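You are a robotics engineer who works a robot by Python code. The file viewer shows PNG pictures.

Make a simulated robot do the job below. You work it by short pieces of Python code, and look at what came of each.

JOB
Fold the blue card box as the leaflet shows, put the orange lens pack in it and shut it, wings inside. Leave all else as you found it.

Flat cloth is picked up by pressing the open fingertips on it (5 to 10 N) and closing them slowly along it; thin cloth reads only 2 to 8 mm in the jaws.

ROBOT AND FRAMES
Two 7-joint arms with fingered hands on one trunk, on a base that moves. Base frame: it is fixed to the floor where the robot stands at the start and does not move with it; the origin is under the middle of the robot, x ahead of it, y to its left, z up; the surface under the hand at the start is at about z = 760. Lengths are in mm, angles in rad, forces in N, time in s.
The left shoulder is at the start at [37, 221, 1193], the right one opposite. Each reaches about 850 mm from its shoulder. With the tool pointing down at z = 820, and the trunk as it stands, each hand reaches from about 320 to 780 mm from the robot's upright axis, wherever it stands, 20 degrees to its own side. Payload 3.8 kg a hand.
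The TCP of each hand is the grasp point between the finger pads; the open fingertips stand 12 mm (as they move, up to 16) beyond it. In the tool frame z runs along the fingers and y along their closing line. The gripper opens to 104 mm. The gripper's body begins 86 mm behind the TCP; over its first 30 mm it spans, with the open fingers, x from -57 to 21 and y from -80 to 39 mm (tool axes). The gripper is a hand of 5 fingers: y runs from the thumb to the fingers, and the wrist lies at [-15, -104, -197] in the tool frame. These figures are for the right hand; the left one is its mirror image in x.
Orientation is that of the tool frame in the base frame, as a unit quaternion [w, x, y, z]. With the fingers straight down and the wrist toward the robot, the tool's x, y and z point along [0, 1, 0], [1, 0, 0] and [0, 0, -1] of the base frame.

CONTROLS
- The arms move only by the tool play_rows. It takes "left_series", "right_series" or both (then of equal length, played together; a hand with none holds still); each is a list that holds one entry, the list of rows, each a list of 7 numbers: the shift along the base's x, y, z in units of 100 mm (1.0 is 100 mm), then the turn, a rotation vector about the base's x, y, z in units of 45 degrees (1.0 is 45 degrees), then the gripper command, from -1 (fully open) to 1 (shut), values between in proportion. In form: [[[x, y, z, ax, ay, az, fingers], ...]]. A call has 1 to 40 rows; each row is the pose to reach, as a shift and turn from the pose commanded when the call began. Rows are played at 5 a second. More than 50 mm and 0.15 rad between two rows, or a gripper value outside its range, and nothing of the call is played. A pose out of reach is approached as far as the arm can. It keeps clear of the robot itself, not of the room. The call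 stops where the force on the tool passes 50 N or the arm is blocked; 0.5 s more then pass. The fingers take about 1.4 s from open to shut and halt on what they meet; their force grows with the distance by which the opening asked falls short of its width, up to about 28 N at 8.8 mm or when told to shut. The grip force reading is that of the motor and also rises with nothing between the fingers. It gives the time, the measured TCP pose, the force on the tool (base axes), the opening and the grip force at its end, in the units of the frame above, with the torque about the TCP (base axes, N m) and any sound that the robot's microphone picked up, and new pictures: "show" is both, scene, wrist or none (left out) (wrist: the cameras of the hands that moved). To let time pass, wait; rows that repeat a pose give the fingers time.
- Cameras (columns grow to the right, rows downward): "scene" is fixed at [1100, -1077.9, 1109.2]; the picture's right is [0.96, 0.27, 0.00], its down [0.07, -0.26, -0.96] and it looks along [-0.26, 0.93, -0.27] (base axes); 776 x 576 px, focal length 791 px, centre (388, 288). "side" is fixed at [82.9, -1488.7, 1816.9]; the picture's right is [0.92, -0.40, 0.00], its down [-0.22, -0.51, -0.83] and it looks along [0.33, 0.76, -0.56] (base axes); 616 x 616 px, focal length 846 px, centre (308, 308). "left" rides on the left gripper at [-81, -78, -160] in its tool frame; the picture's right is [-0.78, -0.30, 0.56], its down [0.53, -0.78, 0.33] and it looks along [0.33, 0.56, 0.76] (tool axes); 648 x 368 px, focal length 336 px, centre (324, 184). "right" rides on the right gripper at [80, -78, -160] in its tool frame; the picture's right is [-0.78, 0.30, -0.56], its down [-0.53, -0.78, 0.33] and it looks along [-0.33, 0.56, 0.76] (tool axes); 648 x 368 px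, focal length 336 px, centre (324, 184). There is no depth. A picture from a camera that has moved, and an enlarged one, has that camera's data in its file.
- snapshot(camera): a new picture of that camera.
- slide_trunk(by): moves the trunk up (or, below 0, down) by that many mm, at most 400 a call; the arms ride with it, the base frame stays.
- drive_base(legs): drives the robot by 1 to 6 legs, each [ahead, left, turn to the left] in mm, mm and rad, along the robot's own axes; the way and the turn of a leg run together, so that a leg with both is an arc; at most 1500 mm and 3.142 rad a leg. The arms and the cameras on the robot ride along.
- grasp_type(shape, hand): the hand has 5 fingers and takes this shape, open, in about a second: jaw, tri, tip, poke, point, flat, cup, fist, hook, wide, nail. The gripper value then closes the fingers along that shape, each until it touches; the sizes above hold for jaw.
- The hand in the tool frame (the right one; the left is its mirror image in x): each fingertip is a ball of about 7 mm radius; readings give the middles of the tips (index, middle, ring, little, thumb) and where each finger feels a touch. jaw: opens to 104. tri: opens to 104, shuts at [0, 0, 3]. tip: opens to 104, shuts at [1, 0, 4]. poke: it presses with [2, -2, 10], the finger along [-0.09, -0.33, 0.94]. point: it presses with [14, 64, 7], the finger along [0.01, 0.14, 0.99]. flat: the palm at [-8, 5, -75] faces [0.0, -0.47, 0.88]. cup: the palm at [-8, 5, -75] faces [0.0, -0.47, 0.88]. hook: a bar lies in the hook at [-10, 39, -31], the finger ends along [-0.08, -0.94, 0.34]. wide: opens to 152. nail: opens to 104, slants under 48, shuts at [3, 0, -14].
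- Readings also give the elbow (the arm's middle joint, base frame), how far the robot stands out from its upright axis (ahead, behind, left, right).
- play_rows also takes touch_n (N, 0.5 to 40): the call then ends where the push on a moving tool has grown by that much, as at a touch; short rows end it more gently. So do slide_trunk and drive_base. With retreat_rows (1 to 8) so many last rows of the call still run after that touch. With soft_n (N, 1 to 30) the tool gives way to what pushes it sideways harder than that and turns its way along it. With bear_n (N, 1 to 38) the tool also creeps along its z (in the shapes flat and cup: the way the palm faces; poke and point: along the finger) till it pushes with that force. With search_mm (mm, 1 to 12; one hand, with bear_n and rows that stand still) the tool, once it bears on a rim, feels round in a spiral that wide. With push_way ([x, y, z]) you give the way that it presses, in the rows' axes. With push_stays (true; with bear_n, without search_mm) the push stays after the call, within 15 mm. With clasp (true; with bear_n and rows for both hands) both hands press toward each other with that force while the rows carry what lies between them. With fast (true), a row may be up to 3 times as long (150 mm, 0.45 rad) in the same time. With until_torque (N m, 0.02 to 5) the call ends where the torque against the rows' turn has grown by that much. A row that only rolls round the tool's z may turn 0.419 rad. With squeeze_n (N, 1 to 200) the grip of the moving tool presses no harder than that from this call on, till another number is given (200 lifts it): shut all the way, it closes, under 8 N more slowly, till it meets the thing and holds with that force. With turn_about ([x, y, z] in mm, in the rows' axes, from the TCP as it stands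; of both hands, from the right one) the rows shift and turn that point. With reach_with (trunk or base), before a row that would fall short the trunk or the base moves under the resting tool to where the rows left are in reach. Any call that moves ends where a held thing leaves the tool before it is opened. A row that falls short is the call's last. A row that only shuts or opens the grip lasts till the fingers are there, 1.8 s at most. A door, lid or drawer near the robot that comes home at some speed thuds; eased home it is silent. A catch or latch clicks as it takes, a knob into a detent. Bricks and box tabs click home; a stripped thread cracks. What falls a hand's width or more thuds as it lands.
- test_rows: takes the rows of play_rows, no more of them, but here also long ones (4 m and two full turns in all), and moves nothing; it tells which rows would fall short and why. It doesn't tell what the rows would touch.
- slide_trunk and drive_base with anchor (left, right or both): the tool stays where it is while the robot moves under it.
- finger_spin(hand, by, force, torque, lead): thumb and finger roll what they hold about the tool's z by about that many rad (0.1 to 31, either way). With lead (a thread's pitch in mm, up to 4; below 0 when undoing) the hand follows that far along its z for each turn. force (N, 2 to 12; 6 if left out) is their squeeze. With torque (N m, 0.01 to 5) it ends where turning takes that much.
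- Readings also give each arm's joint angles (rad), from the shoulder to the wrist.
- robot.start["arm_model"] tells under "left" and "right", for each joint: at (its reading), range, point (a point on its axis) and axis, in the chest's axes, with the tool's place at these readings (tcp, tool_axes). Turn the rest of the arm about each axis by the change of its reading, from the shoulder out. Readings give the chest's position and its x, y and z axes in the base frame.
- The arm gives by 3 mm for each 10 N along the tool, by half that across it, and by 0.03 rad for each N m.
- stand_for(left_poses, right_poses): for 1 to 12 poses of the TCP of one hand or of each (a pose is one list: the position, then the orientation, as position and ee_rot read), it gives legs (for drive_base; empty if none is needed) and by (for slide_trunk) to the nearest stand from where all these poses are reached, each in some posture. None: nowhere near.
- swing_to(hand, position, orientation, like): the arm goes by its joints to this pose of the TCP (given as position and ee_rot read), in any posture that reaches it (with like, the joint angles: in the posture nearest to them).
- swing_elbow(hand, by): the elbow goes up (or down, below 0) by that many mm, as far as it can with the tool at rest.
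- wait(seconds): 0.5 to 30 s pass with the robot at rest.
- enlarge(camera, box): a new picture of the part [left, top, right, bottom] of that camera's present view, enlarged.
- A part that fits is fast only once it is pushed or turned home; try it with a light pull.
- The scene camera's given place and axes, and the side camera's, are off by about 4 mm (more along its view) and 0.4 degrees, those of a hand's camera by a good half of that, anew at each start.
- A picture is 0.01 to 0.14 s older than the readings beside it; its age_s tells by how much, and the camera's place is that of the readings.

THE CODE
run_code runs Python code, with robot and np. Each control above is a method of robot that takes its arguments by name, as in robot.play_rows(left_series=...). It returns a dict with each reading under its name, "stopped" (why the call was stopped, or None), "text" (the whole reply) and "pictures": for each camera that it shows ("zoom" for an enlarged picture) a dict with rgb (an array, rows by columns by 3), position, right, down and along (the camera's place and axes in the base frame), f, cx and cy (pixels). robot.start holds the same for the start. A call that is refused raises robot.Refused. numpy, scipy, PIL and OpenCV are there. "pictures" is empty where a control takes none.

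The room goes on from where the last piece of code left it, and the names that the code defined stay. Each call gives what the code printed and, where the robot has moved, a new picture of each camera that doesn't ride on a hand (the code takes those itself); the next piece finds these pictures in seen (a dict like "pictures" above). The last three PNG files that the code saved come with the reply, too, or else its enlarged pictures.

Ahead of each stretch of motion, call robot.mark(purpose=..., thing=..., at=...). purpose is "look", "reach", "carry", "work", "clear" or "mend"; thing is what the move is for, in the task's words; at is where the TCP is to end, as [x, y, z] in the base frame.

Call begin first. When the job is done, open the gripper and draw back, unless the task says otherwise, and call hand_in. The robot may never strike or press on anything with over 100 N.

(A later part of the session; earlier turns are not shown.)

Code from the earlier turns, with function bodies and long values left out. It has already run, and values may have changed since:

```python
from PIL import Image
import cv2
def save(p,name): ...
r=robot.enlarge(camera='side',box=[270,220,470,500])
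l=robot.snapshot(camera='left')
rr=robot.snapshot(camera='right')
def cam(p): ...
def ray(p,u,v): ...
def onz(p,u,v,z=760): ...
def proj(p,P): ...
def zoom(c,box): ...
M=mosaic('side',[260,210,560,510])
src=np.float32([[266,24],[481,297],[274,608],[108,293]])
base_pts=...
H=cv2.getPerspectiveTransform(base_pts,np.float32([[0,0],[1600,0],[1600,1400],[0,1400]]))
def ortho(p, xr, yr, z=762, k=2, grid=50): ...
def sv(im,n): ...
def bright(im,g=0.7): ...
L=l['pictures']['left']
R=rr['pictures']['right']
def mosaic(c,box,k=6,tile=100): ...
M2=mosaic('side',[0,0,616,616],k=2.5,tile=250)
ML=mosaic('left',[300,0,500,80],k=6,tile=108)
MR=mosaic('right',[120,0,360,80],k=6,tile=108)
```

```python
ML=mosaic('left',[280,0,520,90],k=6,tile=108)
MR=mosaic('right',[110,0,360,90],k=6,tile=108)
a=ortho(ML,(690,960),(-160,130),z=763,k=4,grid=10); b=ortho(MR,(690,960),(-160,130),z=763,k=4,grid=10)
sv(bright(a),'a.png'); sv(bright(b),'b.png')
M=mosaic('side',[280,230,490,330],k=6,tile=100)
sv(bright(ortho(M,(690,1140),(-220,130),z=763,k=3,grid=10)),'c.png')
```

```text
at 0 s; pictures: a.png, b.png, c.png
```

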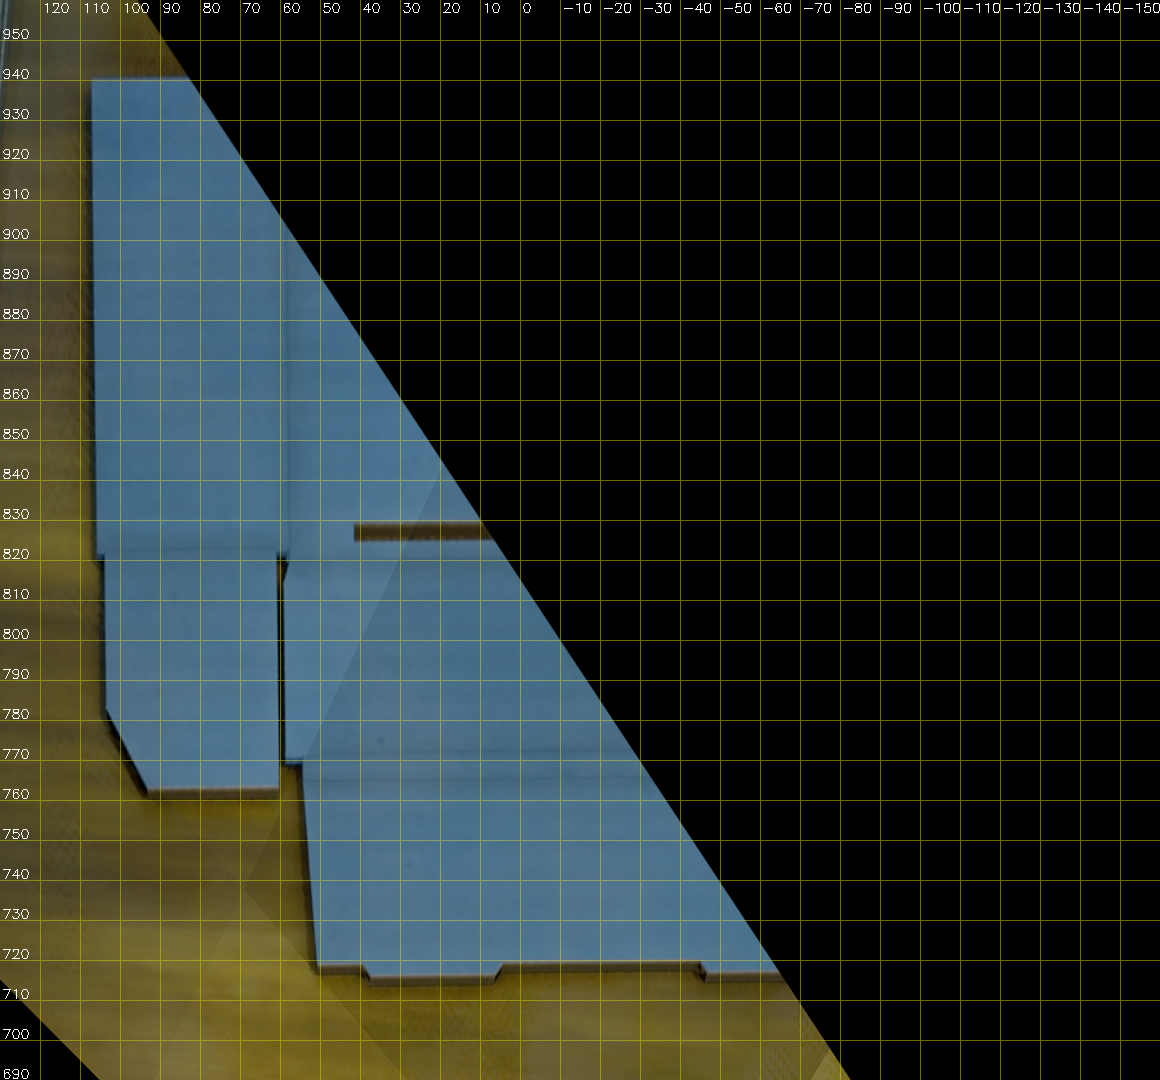

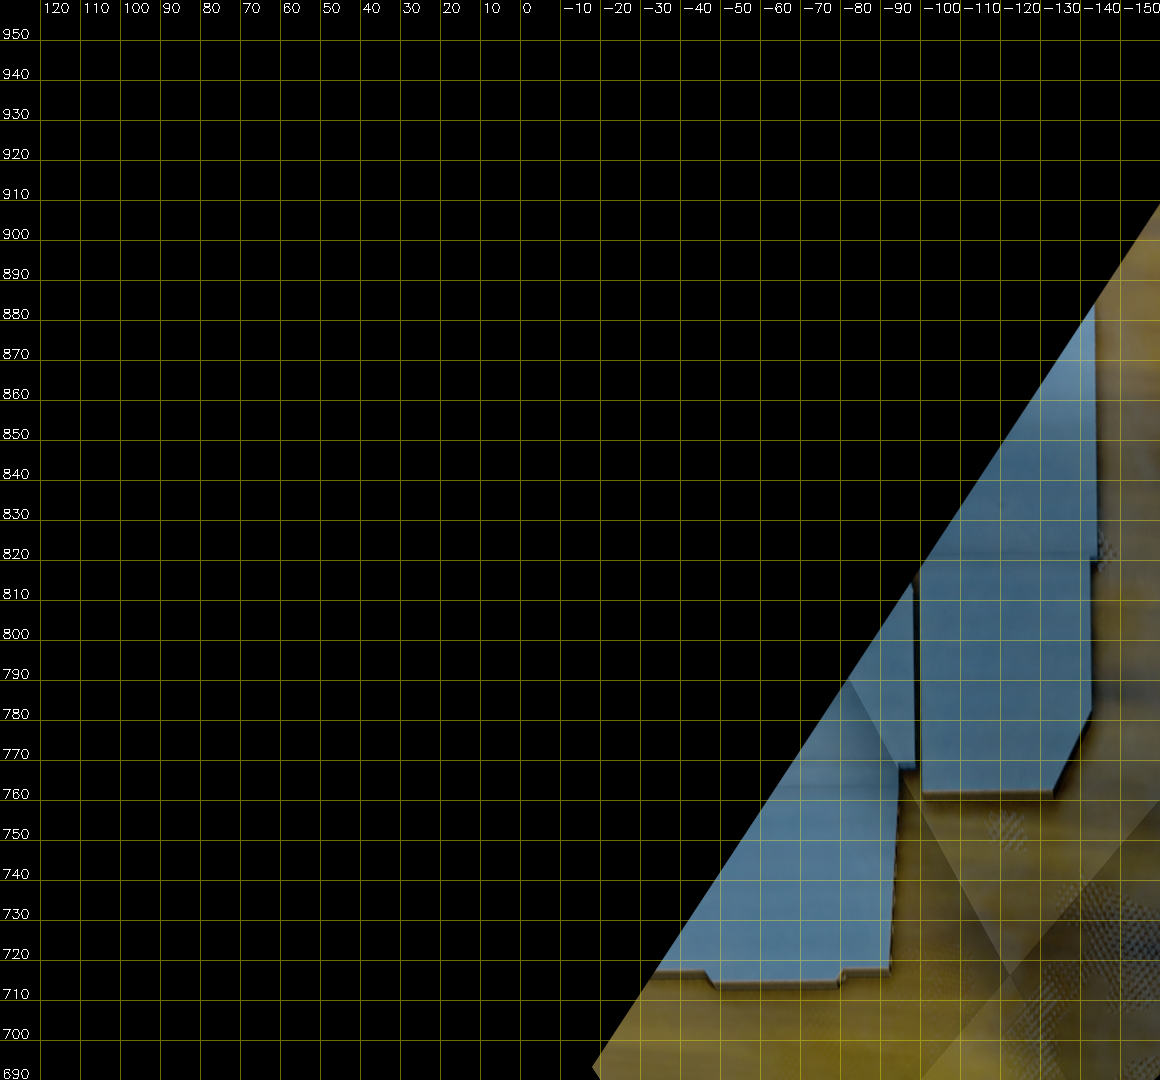

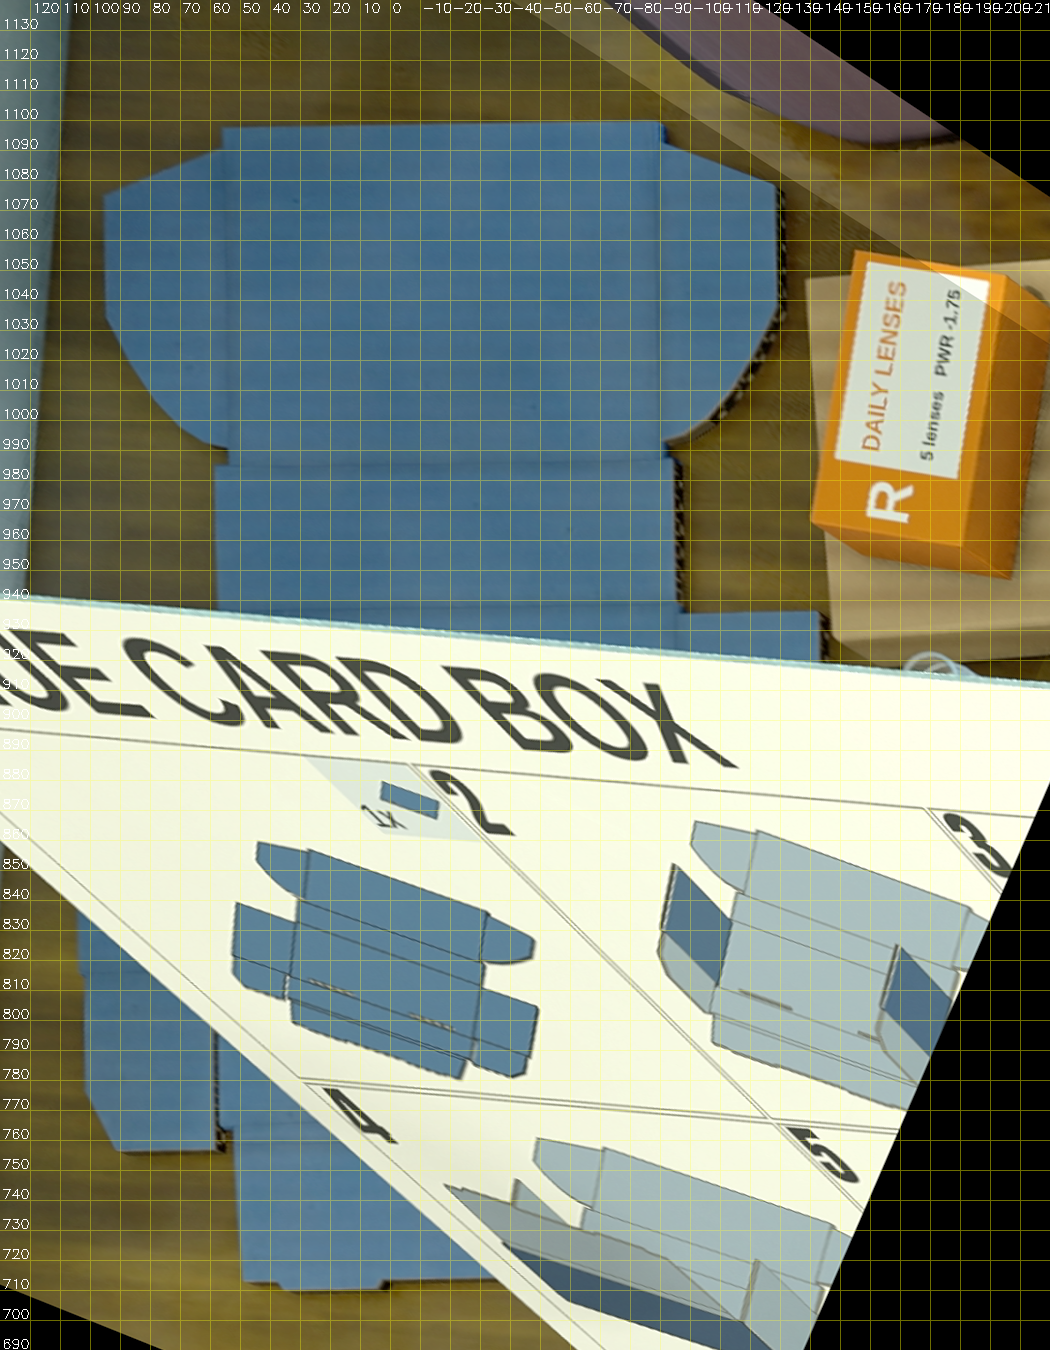

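```python
z1=zoom('side',[205,255,305,355]); save(z1,'a.png')
z2=zoom('right',[250,100,450,214]); save(z2,'b.png')
# leaflet corners (side cam, zoom r)
Z=r['pictures']['zoom']
BL=onz(Z,108,293,762);BR=onz(Z,274,608,762)
print(BL,BR,np.linalg.norm(BL-BR))
e=(BR-BL)/np.linalg.norm(BR-BL)
def onplane(p,u,v,P0,n):
    o,d=ray(p,u,v); return o+d*((P0-o)@n)/(d@n)
TL=onplane(Z,266,24,BL,e);TR=onplane(Z,481,297,BR,e);print(TL,TR)
print('foot',onz(Z,496,552,762))
for uv in [(548,1260),(492,1085),(322,1380),(280,1240),(200,1165)]:
    print(uv,onz(M2,*uv,0), onz(M2,*uv,250))
print(robot.stand_for(left_poses=[[880,-19,770,0,0.7071,0.7071,0]]))
print(robot.stand_for(right_poses=[[880,-19,770,0,0.7071,0.7071,0]]))
print(robot.stand_for(right_poses=[[990,-205,790,0,0.7071,0.7071,0]]))
print(robot.test_rows(right_series=[[[2.0,2.3,-1.4,0,0,0,0],[3.76,2.3,-1.4,0,0,0,0]]])['text'])
```

```text
[ 585.14265197 -180.99279753  762.        ] [ 553.0126097  -601.40400247  762.        ] 421.63719103217505
[ 736.28995211 -192.54427162 1022.01881145] [ 701.14123256 -612.72477332 1022.18096298]
foot [ 739.85182843 -617.67088687  762.        ]
(548, 1260) [5.24490905e+02 1.67197901e+02 2.27373675e-13] [463.72931863 -60.64869194 250.        ]
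(492, 1085) [ 5.53214405e+02  4.74773018e+02 -2.27373675e-13] [488.50055126 204.60500991 250.        ]
(322, 1380) [246.49070698 100.20168142   0.        ] [ 223.98111551 -118.4264326   250.        ]
(280, 1240) [250.01421444 319.88857947   0.        ] [227.01979889  71.03220605 250.        ]
(200, 1165) [1.88617734e+02 4.79044274e+02 2.27373675e-13] [174.07129027 208.28855346 250.        ]
{'stopped': None, 'text': 'legs: [[225.0, 0.0, 0.0]]\nby: -200.0', 'legs': [[225.0, 0.0, 0.0]], 'by': -200.0, 'pictures': {}}
{'stopped': None, 'text': 'legs: [[225.0, 0.0, 0.0]]\nby: -200.0', 'legs': [[225.0, 0.0, 0.0]], 'by': -200.0, 'pictures': {}}
{'stopped': None, 'text': 'legs: [[225.0, 0.0, 0.0], [0.0, 0.0, 0.262]]\nby: -200.0', 'legs': [[225.0, 0.0, 0.0], [0.0, 0.0, 0.262]], 'by': -200.0, 'pictures': {}}
right hand would fall short: row 1, 2 (row 1: the arm is stretched; short by 11.0 mm and 0.0 rad; no clear posture reaches the last pose from here; it does with the base 200.0 mm ahead and 0.0 to the left and the trunk moved by -150.0; with reach_with the robot looks for a place from which the rows are in reach)
right fingertips at the last pose, as now bent (base frame): [[939.0, -16.0, 776.0], [940.0, -33.0, 775.0], [940.0, -50.0, 779.0], [937.0, -65.0, 798.0], [822.0, -22.0, 777.0]]
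at 0 s; pictures: scene, side, a.png, b.png
```

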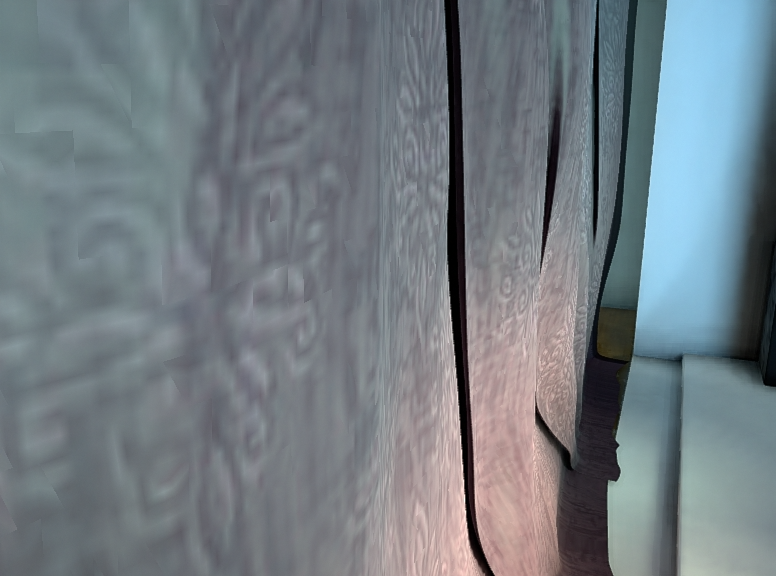

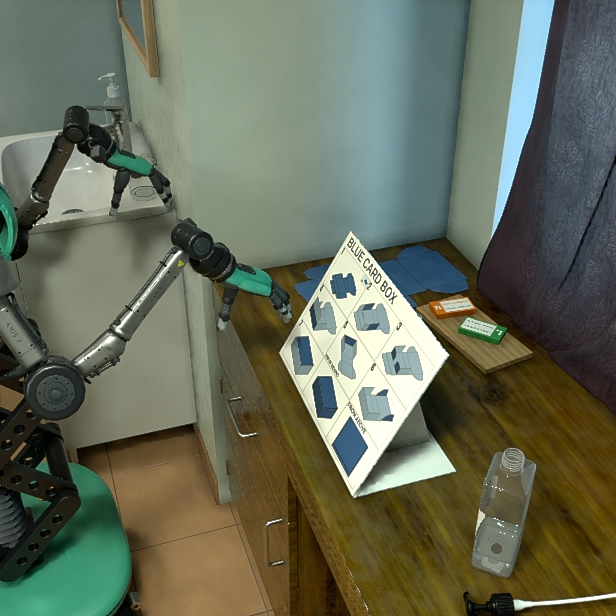

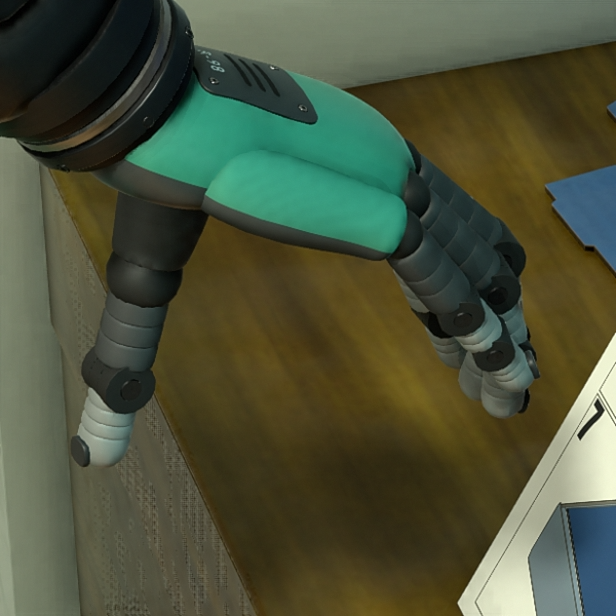

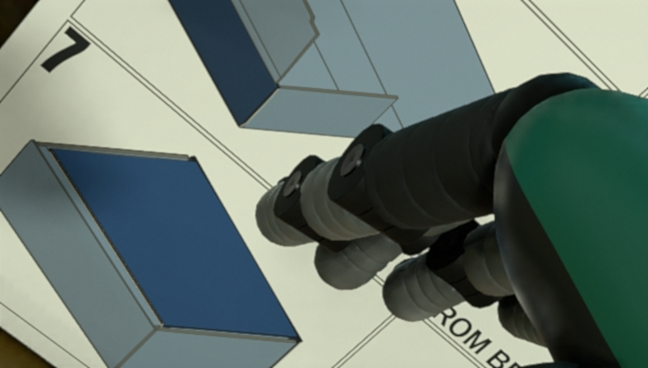

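```python
from scipy.spatial.transform import Rotation as Ro, Slerp
from scipy.optimize import least_squares
np.set_printoptions(precision=1,suppress=True,linewidth=160)
ST=dict(robot.start)
AM=robot.start['arm_model']
def q2R(q): return Ro.from_quat([q[1],q[2],q[3],q[0]]).as_matrix()
def R2q(R):
    q=Ro.from_matrix(R).as_quat(); return [q[3],q[0],q[1],q[2]]
R0=np.array([[0,1,0],[1,0,0],[0,0,-1.]]).T
def Rx(a): return Ro.from_euler('x',a,degrees=True).as_matrix()
def Ry(a): return Ro.from_euler('y',a,degrees=True).as_matrix()
def Rz(a): return Ro.from_euler('z',a,degrees=True).as_matrix()
def ori(yaw=0,pitch=0,roll=0):
    # pitch>0: tool z tips forward; roll>0: tool z tips to +y; yaw about vertical
    return Rz(yaw)@Rx(roll)@Ry(-pitch)@R0
def chest(st=None):
    st=st or ST
    return np.array(st['chest position'],float),np.array(st['chest axes'],float).T
def fk(h,q,ch=None):
    m=AM[h]; cp,cR=ch or chest()
    Rm=np.eye(3);t=np.zeros(3);pts=[];axs=[]
    for i in range(7):
        p=np.array(m['point'][i]);a=np.array(m['axis'][i]);a=a/np.linalg.norm(a)
        pts.append(cp+cR@(Rm@p+t));axs.append(cR@Rm@a)
        Ri=Ro.from_rotvec(a*(q[i]-m['at'][i])).as_matrix()
        t=t+Rm@(p-Ri@p);Rm=Rm@Ri
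    return cp+cR@(Rm@np.array(m['tcp'])+t), cR@Rm@np.array(m['tool_axes']).T, np.array(pts), np.array(axs)
def ik(h,p,R,q0,ch=None,w=3.0):
    lo,hi=np.array(AM[h]['range']).T
    def f(q):
        P,Rq,_,_=fk(h,q,ch)
        return np.r_[P-p,200*Ro.from_matrix(Ro.from_matrix(Rq).as_matrix()@R.T).as_rotvec(),w*(q-q0)]
    s=least_squares(f,np.clip(q0,lo+1e-3,hi-1e-3),bounds=(lo,hi),max_nfev=60)
    return s.x,np.linalg.norm(s.fun[:6])
def mir(h,v):
    v=np.array(v,float).copy()
    if h=='left': v[...,0]*=-1
    return v
def pose(h,st=None):
    st=st or ST
    return np.array(st[h+'_position'],float),q2R(st[h+'_ee_rot'])
def tips(h,st=None):
    st=st or ST
    p,R=pose(h,st); return p+np.array(st[h+'_fingertips'])@R.T
for h in('left','right'):
    P,Rq,pts,_=fk(h,np.array(ST[h+'_joint angles'])); print(P,pts[3],pts[5],np.linalg.norm(pts[1]-pts[3]),np.linalg.norm(pts[3]-pts[5]),np.linalg.norm(pts[1]-pts[5]))
PT=np.array([14,64,0.])
def tcp_for(h,tip,R,off=PT): return np.array(tip,float)-R@mir(h,off)
def chk(h,tip,R,dx=0,dy=0,dz=0,q0=None,off=PT):
    cp,cR=chest(); ch=(cp+[dx,dy,dz],cR)
    q,e=ik(h,tcp_for(h,tip,R,off),R,np.array(ST[h+'_joint angles']) if q0 is None else q0,ch)
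    pts=fk(h,q,ch)[2]
    print(h,tip,'err %.1f'%e,'q',np.round(q,2).tolist(),'elb',pts[3],'wr',pts[5]); return q
for dx in (80,120,150):
    print(dx)
    chk('right',[880,-25,769],ori(10,0,0),dx)
    chk('right',[880,-25,769],ori(10,8,0),dx)
    chk('right',[580,-25,769],ori(20,0,0),dx)
    chk('left',[525,105,750],ori(-10,0,-55),dx)
    chk('left',[525,40,795],ori(-10,0,-55),dx)
    chk('right',[522,-145,750],ori(10,0,55),dx)
    chk('left',[610,15,769],ori(-15,-35,0),dx)
    chk('right',[440,-30,760],ori(0,0,0),dx)
```

```text
[402.4 154.5 982.9] [126.5 272.  918.2] [ 297.8  169.4 1180. ] 293.4982159190083 329.32272612633227 266.2413806164875
[ 504.3 -250.4  918.4] [ 130.4 -338.1  941.3] [ 400.1 -265.5 1115.9] 293.40947431561955 329.3402428502291 373.8784757409965
80
right [880, -25, 769] err 28.7 q [1.19, -0.15, -0.56, 0.2, 0.33, -0.56, 0.18] elb [ 383.1 -159.6 1085.1] wr [682.3 -90.3 966.2]
right [880, -25, 769] err 17.9 q [1.14, -0.17, -0.42, 0.2, 0.15, -0.43, 0.2] elb [ 378.2 -160.2 1073.4] wr [672.2 -91.7 941.8]
right [580, -25, 769] err 0.0 q [0.14, 0.26, -0.51, 1.93, 0.11, -1.2, 0.24] elb [ 156.5 -281.7  909.1] wr [ 431.6 -109.9  966.3]
left [525, 105, 750] err 0.1 q [-0.07, -0.2, 0.42, 1.7, 0.99, -1.41, -0.44] elb [ 96.6 175.1 904.3] wr [390.1 309.7 839.5]
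left [525, 40, 795] err 0.1 q [-0.16, -0.24, 0.22, 1.89, 0.9, -1.32, -0.25] elb [ 73.2 158.9 910. ] wr [390.1 244.7 884.5]
right [522, -145, 750] err 0.1 q [-0.1, -0.02, 0.39, 1.66, 1.16, -1.36, -0.4] elb [  88.2 -226.   901.3] wr [ 387.1 -349.7  839.6]
left [610, 15, 769] err 0.1 q [0.67, -0.1, -0.4, 1.28, 0.13, -1.81, 0.17] elb [297.7 180.9 965.6] wr [ 593.3   49.5 1027.2]
right [440, -30, 760] err 0.1 q [-0.23, 0.33, -0.75, 2.24, -0.46, -1.33, 0.82] elb [  46.2 -295.9  918.8] wr [271.7 -59.  957.4]
120
right [880, -25, 769] err 1.0 q [1.09, -0.16, -0.34, 0.37, 0.11, -0.72, 0.15] elb [ 412.9 -163.8 1060.8] wr [717.8 -83.1 966.3]
right [880, -25, 769] err 0.3 q [0.9, -0.1, -0.37, 0.64, 0.05, -0.66, 0.22] elb [ 385.4 -179.  1013.6] wr [693.3 -87.4 941. ]
right [580, -25, 769] err 0.1 q [0.03, 0.31, -0.53, 2.05, 0.06, -1.21, 0.29] elb [ 165.1 -294.9  909.6] wr [ 431.6 -109.9  966.3]
left [525, 105, 750] err 0.1 q [-0.19, -0.24, 0.44, 1.8, 1.01, -1.43, -0.47] elb [103.6 163.7 910.6] wr [390.1 309.7 839.5]
left [525, 40, 795] err 0.1 q [-0.3, -0.27, 0.22, 1.99, 0.93, -1.33, -0.29] elb [ 76.3 151.6 920.1] wr [390.1 244.7 884.5]
right [522, -145, 750] err 0.1 q [-0.22, -0.05, 0.41, 1.76, 1.18, -1.38, -0.43] elb [  93.4 -216.6  906.9] wr [ 387.1 -349.7  839.6]
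left [610, 15, 769] err 0.1 q [0.54, -0.07, -0.44, 1.48, 0.13, -1.88, 0.21] elb [307.6 190.1 943.3] wr [ 593.4   49.5 1027.2]
right [440, -30, 760] err 0.1 q [-0.32, 0.39, -0.82, 2.3, -0.55, -1.32, 0.9] elb [  62.7 -312.2  931.2] wr [271.7 -59.  957.4]
150
right [880, -25, 769] err 0.2 q [0.86, -0.08, -0.39, 0.8, 0.09, -0.91, 0.21] elb [ 407.9 -185.  1003.2] wr [718.8 -82.9 966.3]
right [880, -25, 769] err 0.1 q [0.74, -0.05, -0.4, 0.93, 0.02, -0.78, 0.25] elb [ 384.1 -194.   977.3] wr [693.5 -87.3 941. ]
right [580, -25, 769] err 0.1 q [-0.05, 0.35, -0.55, 2.14, 0.02, -1.21, 0.33] elb [ 171.7 -304.8  912.8] wr [ 431.6 -109.9  966.4]
left [525, 105, 750] err 0.1 q [-0.27, -0.28, 0.46, 1.87, 1.03, -1.45, -0.51] elb [110.5 154.5 918.1] wr [390.2 309.7 839.5]
left [525, 40, 795] err 0.1 q [-0.4, -0.29, 0.22, 2.06, 0.95, -1.33, -0.33] elb [ 79.6 145.4 931.1] wr [390.2 244.7 884.5]
right [522, -145, 750] err 0.1 q [-0.3, -0.08, 0.44, 1.83, 1.2, -1.4, -0.47] elb [  99.  -208.4  913.6] wr [ 387.1 -349.7  839.6]
left [610, 15, 769] err 0.1 q [0.46, -0.04, -0.46, 1.62, 0.13, -1.92, 0.23] elb [315.2 196.8 930.4] wr [ 593.4   49.5 1027.2]
right [440, -30, 760] err 0.1 q [-0.38, 0.44, -0.87, 2.34, -0.63, -1.32, 0.96] elb [  78.2 -325.   941.8] wr [271.7 -59.  957.4]
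at 0 s; pictures: none, as the robot has not moved
```

```python
from scipy.interpolate import PchipInterpolator
CMD={h:pose(h) for h in('left','right')}
GR={'left':-1.,'right':-1.}
def upd(r):
    for k,v in r.items():
        if k not in('pictures',): ST[k]=v
    return r
def brief(r,hs=('left','right')):
    print('t',r.get('time'),'stopped:',r.get('stopped'))
    for h in hs:
        if h+'_position' in r:
            print(' ',h,'tcp',r[h+'_position'],'F',r[h+'_force'],'T',r[h+'_torque'],'w',r[h+'_gripper_width'],'gf',r[h+'_grip_force'],'elb',r[h+'_elbow'],'idx',tips(h,r)[0],'th',tips(h,r)[4])
    known=('time','left_position','left_ee_rot','left_force','left_torque','left_gripper_width','left_grip_force','left_shape','left_fingertips','left_joint','left_elbow','right_position','right_ee_rot','right_force','right_torque','right_gripper_width','right_grip_force','right_shape','right_fingertips','right_joint','right_elbow','trunk travel','robot x','stands out','chest')
    for ln in r['text'].split('\n'):
        if not ln.startswith(known): print('  |',ln)
def path(h,wps,step=30,astep=0.11,off=None,n=None,start=None,g0=None):
    """wps: list of (point,R[,grip]); point is the tool-frame offset 'off' (right-hand convention). smooth resample"""
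    o=np.zeros(3) if off is None else mir(h,off)
    p0,Rs=start or CMD[h]
    P=[p0+Rs@o];Rl=[Rs];G=[GR[h] if g0 is None else g0]
    for w in wps:
        P.append(np.array(w[0],float));Rl.append(Rl[-1] if w[1] is None else w[1]);G.append(w[2] if len(w)>2 else G[-1])
    s=[0]
    for i in range(1,len(P)):
        a=Ro.from_matrix(Rl[i]@Rl[i-1].T).magnitude()
        dt=np.linalg.norm((P[i]-Rl[i]@o)-(P[i-1]-Rl[i-1]@o))
        s.append(s[-1]+max(np.linalg.norm(P[i]-P[i-1])/step,dt/max(step,38),a/astep,abs(G[i]-G[i-1])/0.3,0.05))
    n=n or int(np.ceil(s[-1]))
    ss=np.linspace(0,s[-1],n+1)[1:]; ss[-1]=s[-1]
    Pi=PchipInterpolator(s,np.array(P))(ss); Ri=Slerp(s,Ro.from_matrix(np.array(Rl)))(ss).as_matrix(); Gi=np.interp(ss,s,G)
    return [(Pi[i]-Ri[i]@o,Ri[i],Gi[i]) for i in range(n)]
def rows(h,ps):
    p0,Rs=CMD[h]
    return [[*((p-p0)/100).tolist(),*(Ro.from_matrix(R@Rs.T).as_rotvec()/(np.pi/4)).tolist(),float(np.clip(g,-1,1))] for p,R,g in ps]
def pad(a,n): return a+[a[-1]]*(n-len(a))
def series(L,Rr):
    n=max(len(L or []),len(Rr or []));kw={}
    if L: kw['left_series']=[rows('left',pad(L,n))]
    if Rr: kw['right_series']=[rows('right',pad(Rr,n))]
    return kw
def test(L=None,R=None): print(robot.test_rows(**series(L,R))['text'])
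def play(L=None,R=None,sync=False,quiet=False,**kw):
    r=upd(robot.play_rows(**series(L,R),**kw))
    for h,ps in(('left',L),('right',R)):
        if ps:
            GR[h]=float(ps[-1][2])
            CMD[h]=pose(h) if (sync or r['stopped'] or 'bear_n' in kw or 'soft_n' in kw) else (ps[-1][0].copy(),ps[-1][1].copy())
            e=np.linalg.norm(pose(h)[0]-ps[-1][0])
            if e>3 and not quiet: print('  !',h,'off by',pose(h)[0]-ps[-1][0])
    if not quiet: brief(r)
    return r
def resync(*hs):
    for h in hs or('left','right'): CMD[h]=pose(h)
robot.mark(purpose='reach',thing='blue card box',at=[815,-45,770])
r=upd(robot.grasp_type(shape='point',hand='right')); r=upd(robot.grasp_type(shape='point',hand='left')); print(r['text'])
Lp=path('left',[([345,140,830],ori(-10,0,-55))],off=PT,n=12)
Rp=path('right',[([600,-120,890],ori(5,3,0)),([670,-25,850],ori(10,6,0))],off=PT,n=12)
test(Lp,Rp)
z1=zoom('side',[170,210,310,350]); save(z1,'a.png')
z1=zoom('side',[55,95,195,235]); save(z1,'b.png')
save(robot.snapshot(camera='right')['pictures']['right'],'c.png')
```

```text
time: 3.2
left_position: [401.4, 153.1, 981.6]
left_ee_rot: [0.0, 0.707, 0.707, 0.0]
left_force: [-1.2, 0.1, 0.8]
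left_torque: [0.03, -0.02, 0.01]
left_gripper_width: 0.0
left_grip_force: 0.1
left_shape: point
left_fingertips: [[-14.0, 65.8, -1.8], [9.8, -7.2, -54.8], [25.3, -10.2, -59.8], [37.9, -11.5, -61.7], [-17.7, 32.7, -27.0]]
left_joint angles: [0.309, 0.197, -0.255, 2.456, 0.073, -1.988, 0.344]
left_elbow: [124.9, 273.4, 918.0]
right_position: [504.2, -251.0, 917.6]
right_ee_rot: [0.0, 0.708, 0.707, 0.0]
right_force: [-0.5, -0.2, 0.5]
right_torque: [-0.03, 0.01, 0.01]
right_gripper_width: 0.0
right_grip_force: 0.1
right_shape: point
right_fingertips: [[13.8, 62.9, -0.5], [-9.6, -6.8, -57.4], [-25.1, -9.0, -62.2], [-36.6, -11.2, -66.1], [18.5, 31.6, -26.8]]
right_joint angles: [0.339, 0.424, -0.077, 2.049, 0.356, -1.587, 0.255]
right_elbow: [131.1, -341.1, 939.5]
trunk travel left (down, up): [-268.0, 188.0]
robot x, y, heading: [5.4, -5.1, -0.004]
stands out: [577.0, 316.0, 331.0, 407.0]
chest position: [-2.6, 1.0, 1196.8]
chest axes: [[0.9956, 0.0, -0.0942], [0.0, 1.0, 0.0], [0.0942, 0.0, 0.9956]]
left hand would fall short: row 3, 4, 5, 6 (row 3: joint 4 at its end (1 is at the shoulder); short by 18.0 mm and 0.087 rad; another posture of the arm reaches the last pose; with reach_with the robot looks for a place from which the rows are in reach)
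left fingertips at the last pose, as now bent (base frame): [[348.0, 141.0, 831.0], [286.0, 211.0, 843.0], [285.0, 224.0, 834.0], [286.0, 233.0, 824.0], [319.0, 165.0, 849.0]]
right fingertips at the last pose, as now bent (base frame): [[669.0, -26.0, 851.0], [599.0, -63.0, 900.0], [598.0, -78.0, 905.0], [600.0, -90.0, 909.0], [634.0, -28.0, 874.0]]
at 3 s; pictures: scene, side, a.png, b.png, c.png
```

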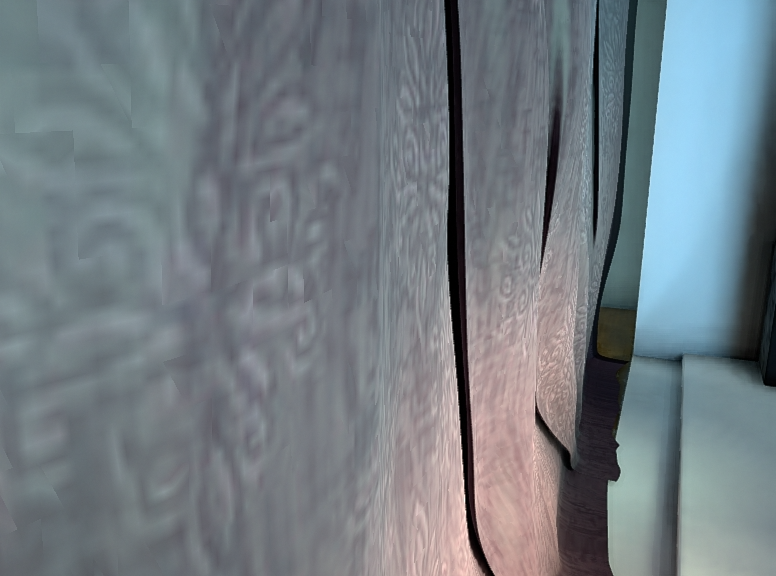

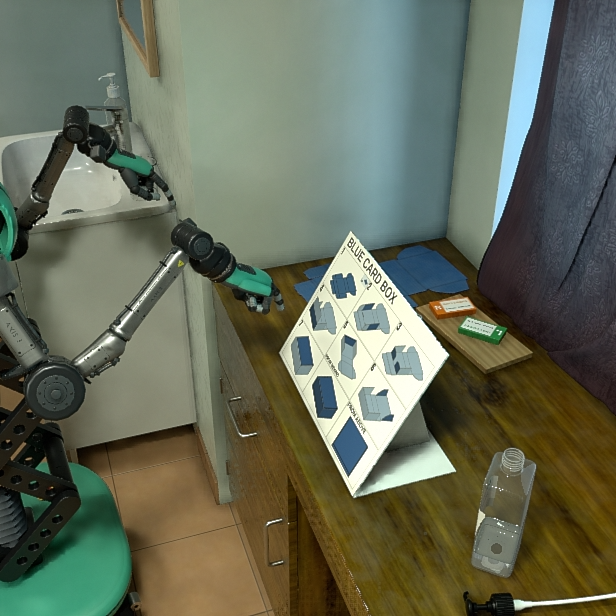

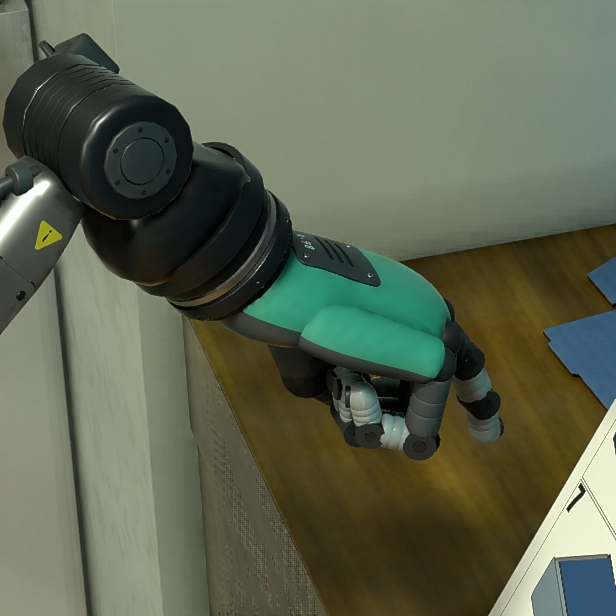

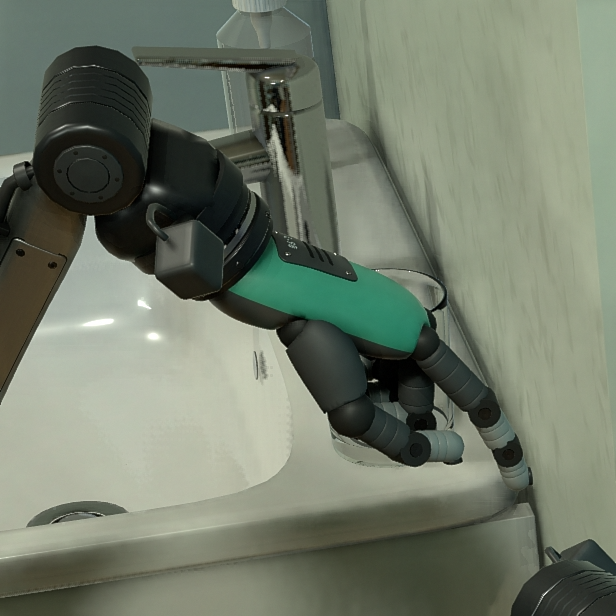

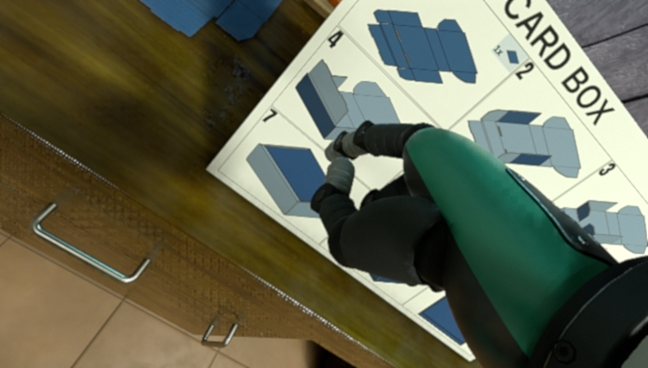

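```python
for mid,fin in [([440,165,880],[350,150,825]),([450,170,870],[365,140,815])]:
    Lp=path('left',[(mid,ori(-4,2,-25)),(fin,ori(-10,0,-55))],off=PT,n=13)
    Rp=path('right',[([600,-120,890],ori(5,3,0)),([670,-25,850],ori(10,6,0))],off=PT,n=13)
    test(Lp,Rp)
    q=np.array(ST['left_joint angles'])
    for p,R_,g in Lp:
        q,e=ik('left',p,R_,q); print(np.round(q,2).tolist(),round(e,1),fk('left',q)[2][3])
```

```text
every row is in reach
left fingertips at the last pose, as now bent (base frame): [[353.0, 151.0, 826.0], [291.0, 221.0, 838.0], [290.0, 234.0, 829.0], [291.0, 243.0, 819.0], [324.0, 175.0, 844.0]]
right fingertips at the last pose, as now bent (base frame): [[669.0, -26.0, 851.0], [599.0, -63.0, 900.0], [598.0, -78.0, 905.0], [600.0, -90.0, 909.0], [634.0, -28.0, 874.0]]
[0.18, 0.19, -0.16, 2.47, 0.14, -1.86, 0.32] 0.0 [ 91.5 273.4 909.4]
[0.07, 0.18, -0.07, 2.47, 0.23, -1.74, 0.29] 0.0 [ 59.1 272.  904.9]
[-0.03, 0.16, 0.01, 2.46, 0.32, -1.63, 0.24] 0.0 [ 30.2 268.3 903.5]
[-0.12, 0.13, 0.09, 2.43, 0.42, -1.54, 0.19] 0.0 [  5.8 263.2 904.3]
[-0.18, 0.11, 0.16, 2.41, 0.52, -1.46, 0.13] 0.0 [-13.8 257.6 906.4]
[-0.23, 0.08, 0.21, 2.37, 0.62, -1.41, 0.07] 0.0 [-28.4 252.4 908.7]
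[-0.26, 0.07, 0.26, 2.34, 0.73, -1.38, 0.02] 0.0 [-37.4 249.4 910.7]
[-0.29, 0.05, 0.3, 2.3, 0.83, -1.37, -0.03] 0.0 [-46.3 246.3 912.9]
[-0.32, 0.04, 0.33, 2.26, 0.93, -1.37, -0.08] 0.0 [-55.  242.9 915.3]
[-0.35, 0.02, 0.37, 2.22, 1.02, -1.37, -0.13] 0.0 [-63.5 239.2 918. ]
[-0.38, 0.01, 0.39, 2.18, 1.11, -1.38, -0.18] 0.0 [-71.7 235.3 921. ]
[-0.41, -0.01, 0.42, 2.15, 1.2, -1.4, -0.23] 0.0 [-79.8 231.  924.2]
[-0.44, -0.03, 0.43, 2.12, 1.27, -1.43, -0.27] 0.0 [-87.9 226.3 927.7]
every row is in reach
left fingertips at the last pose, as now bent (base frame): [[368.0, 141.0, 816.0], [306.0, 211.0, 828.0], [305.0, 224.0, 819.0], [306.0, 233.0, 809.0], [339.0, 165.0, 834.0]]
right fingertips at the last pose, as now bent (base frame): [[669.0, -26.0, 851.0], [599.0, -63.0, 900.0], [598.0, -78.0, 905.0], [600.0, -90.0, 909.0], [634.0, -28.0, 874.0]]
[0.18, 0.2, -0.16, 2.46, 0.15, -1.85, 0.32] 0.0 [ 89.5 274.2 909.2]
[0.06, 0.18, -0.06, 2.45, 0.23, -1.72, 0.28] 0.0 [ 56.5 273.2 904.9]
[-0.04, 0.16, 0.03, 2.43, 0.33, -1.61, 0.23] 0.0 [ 28.6 269.7 903.8]
[-0.11, 0.14, 0.1, 2.4, 0.43, -1.51, 0.17] 0.0 [  6.5 265.  904.5]
[-0.17, 0.11, 0.16, 2.36, 0.53, -1.44, 0.11] 0.0 [-10.2 260.1 906.1]
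[-0.21, 0.09, 0.21, 2.32, 0.63, -1.38, 0.06] 0.0 [-21.6 255.7 907.6]
[-0.23, 0.08, 0.25, 2.27, 0.73, -1.36, 0.01] 0.0 [-28.2 253.4 908.8]
[-0.25, 0.07, 0.29, 2.23, 0.83, -1.35, -0.04] 0.0 [-35.5 250.5 910.3]
[-0.28, 0.05, 0.32, 2.19, 0.92, -1.34, -0.09] 0.0 [-43.2 247.  912. ]
[-0.31, 0.04, 0.34, 2.16, 1.01, -1.35, -0.14] 0.0 [-51.3 242.9 914.1]
[-0.34, 0.02, 0.36, 2.12, 1.1, -1.36, -0.19] 0.0 [-59.6 238.2 916.6]
[-0.37, -0.0, 0.38, 2.09, 1.17, -1.37, -0.23] 0.0 [-68.1 232.9 919.4]
[-0.4, -0.02, 0.39, 2.07, 1.24, -1.39, -0.27] 0.0 [-76.9 226.9 922.8]
at 3 s; pictures: scene, side
```

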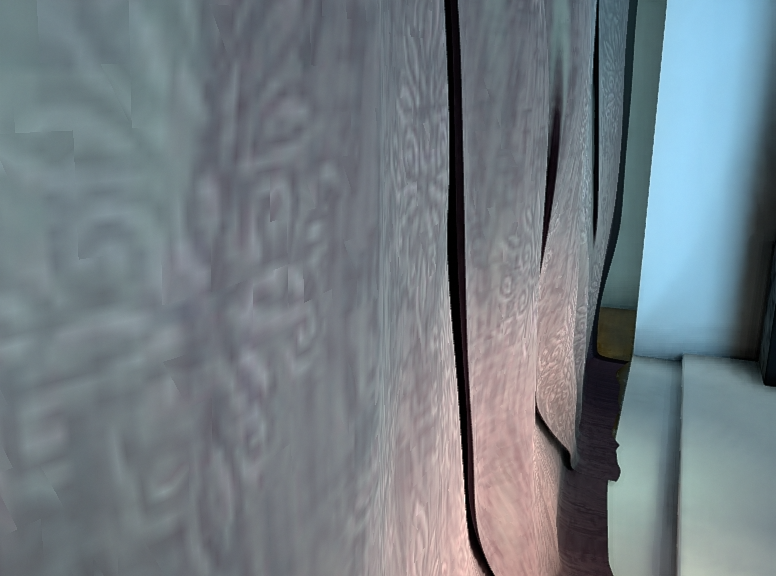

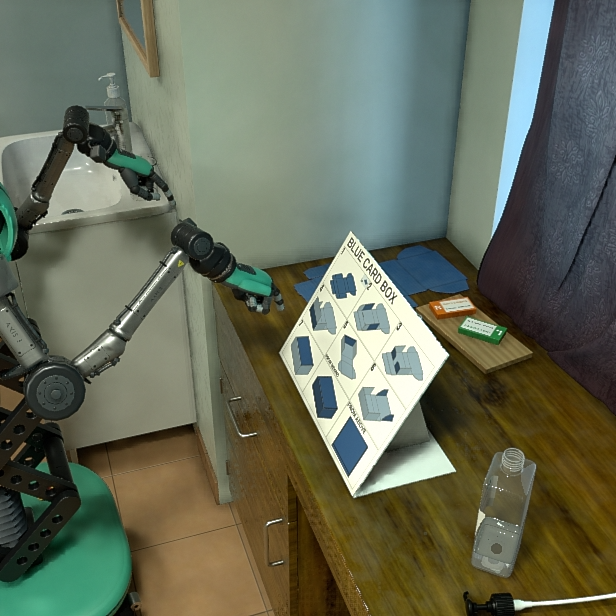

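```python
robot.mark(purpose='reach',thing='blue card box',at=[820,-45,770])
r=play(Lp,Rp)
print(r['stands out'],r['chest position'])
R1=robot.snapshot(camera='right')['pictures']['right']
r=upd(robot.drive_base(legs=[[130,0,0]])); brief(r); resync(); print(r['robot x, y, heading'],r['chest position'],r['chest axes'])
R2=robot.snapshot(camera='right')['pictures']['right']; save(R2,'r.png')
L2=robot.snapshot(camera='left')['pictures']['left']; save(L2,'l.png')
```

```text
t 6.3 stopped: None
  left tcp [304.2, 161.2, 804.2] F [0.7, 0.0, 1.0] T [0.0, 0.0, 0.03] w 0.0 gf 0.0 elb [-92.6, 296.1, 941.5] idx [364.1 142.5 815.7] th [336.8 166.8 834.3]
  right tcp [609.6, -49.2, 845.0] F [-0.5, -0.1, -0.1] T [-0.02, -0.02, 0.0] w 0.0 gf 0.0 elb [222.8, -260.0, 966.2] idx [668.8 -24.8 851.8] th [634.7 -25.9 874.8]
  | left joints allow a turn about the tool's z of: [2.967, -2.793]
  | right joints allow a turn about the tool's z of: [1.745, -1.745]
[679.0, 316.0, 408.0, 335.0] [-2.5, 1.2, 1197.1]
t 8.3 stopped: None
  left tcp [431.5, 162.6, 803.2] F [0.5, -0.2, 0.0] T [-0.01, -0.03, 0.01] w 0.0 gf 0.0 elb [34.3, 296.0, 942.7] idx [491.4 144.1 814.5] th [464.1 168.3 833.3]
  right tcp [737.9, -48.6, 844.3] F [0.8, 0.2, 0.1] T [-0.05, 0.03, 0.02] w 0.0 gf 0.1 elb [346.9, -260.1, 966.1] idx [797.  -24.  851.3] th [762.8 -25.4 874.2]
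[128.8, 3.5, 0.007] [126.1, 0.2, 1197.5] [[0.9955, 0.0039, -0.0948], [-0.0039, 1.0, 0.0], [0.0948, 0.0004, 0.9955]]
at 8 s; pictures: scene, side, r.png, l.png
```

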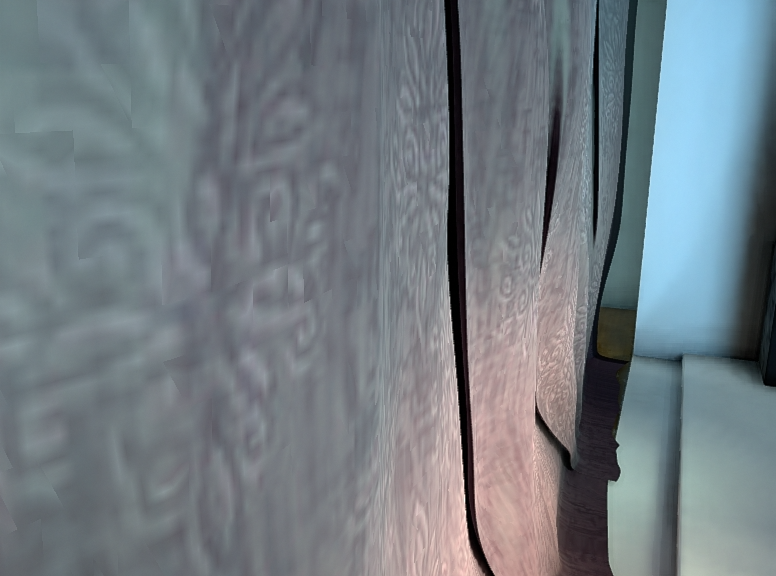

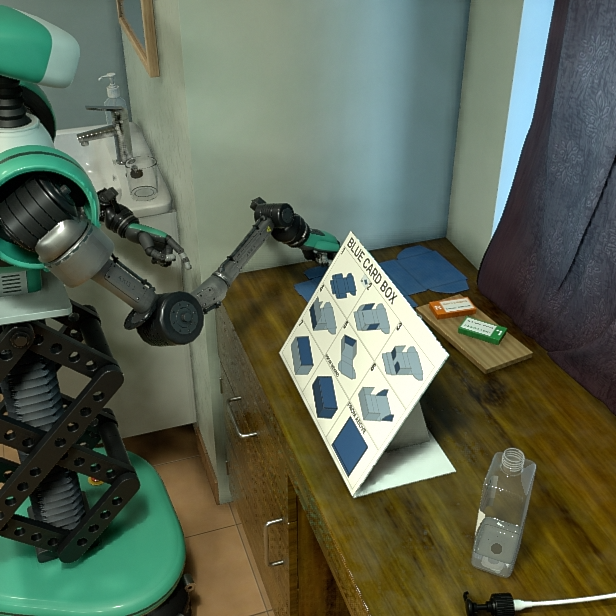

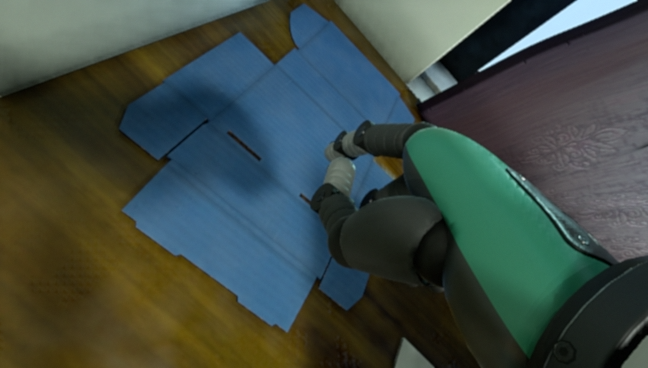

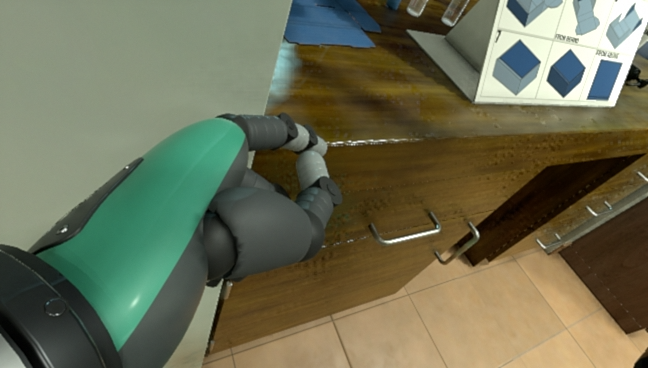

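```python
MR=mosaic('right',[100,0,440,350],k=4,tile=162)
sv(bright(ortho(MR,(690,1140),(-220,160),z=763,k=3,grid=10)),'a.png')
ML=mosaic('left',[270,0,648,160],k=4,tile=162); sv(bright(ML['rgb']),'b.png')
sv(bright(ortho(ML,(480,1000),(-620,200),z=760.5,k=2,grid=50)),'c.png')
```

```text
at 8 s; pictures: a.png, b.png, c.png
```

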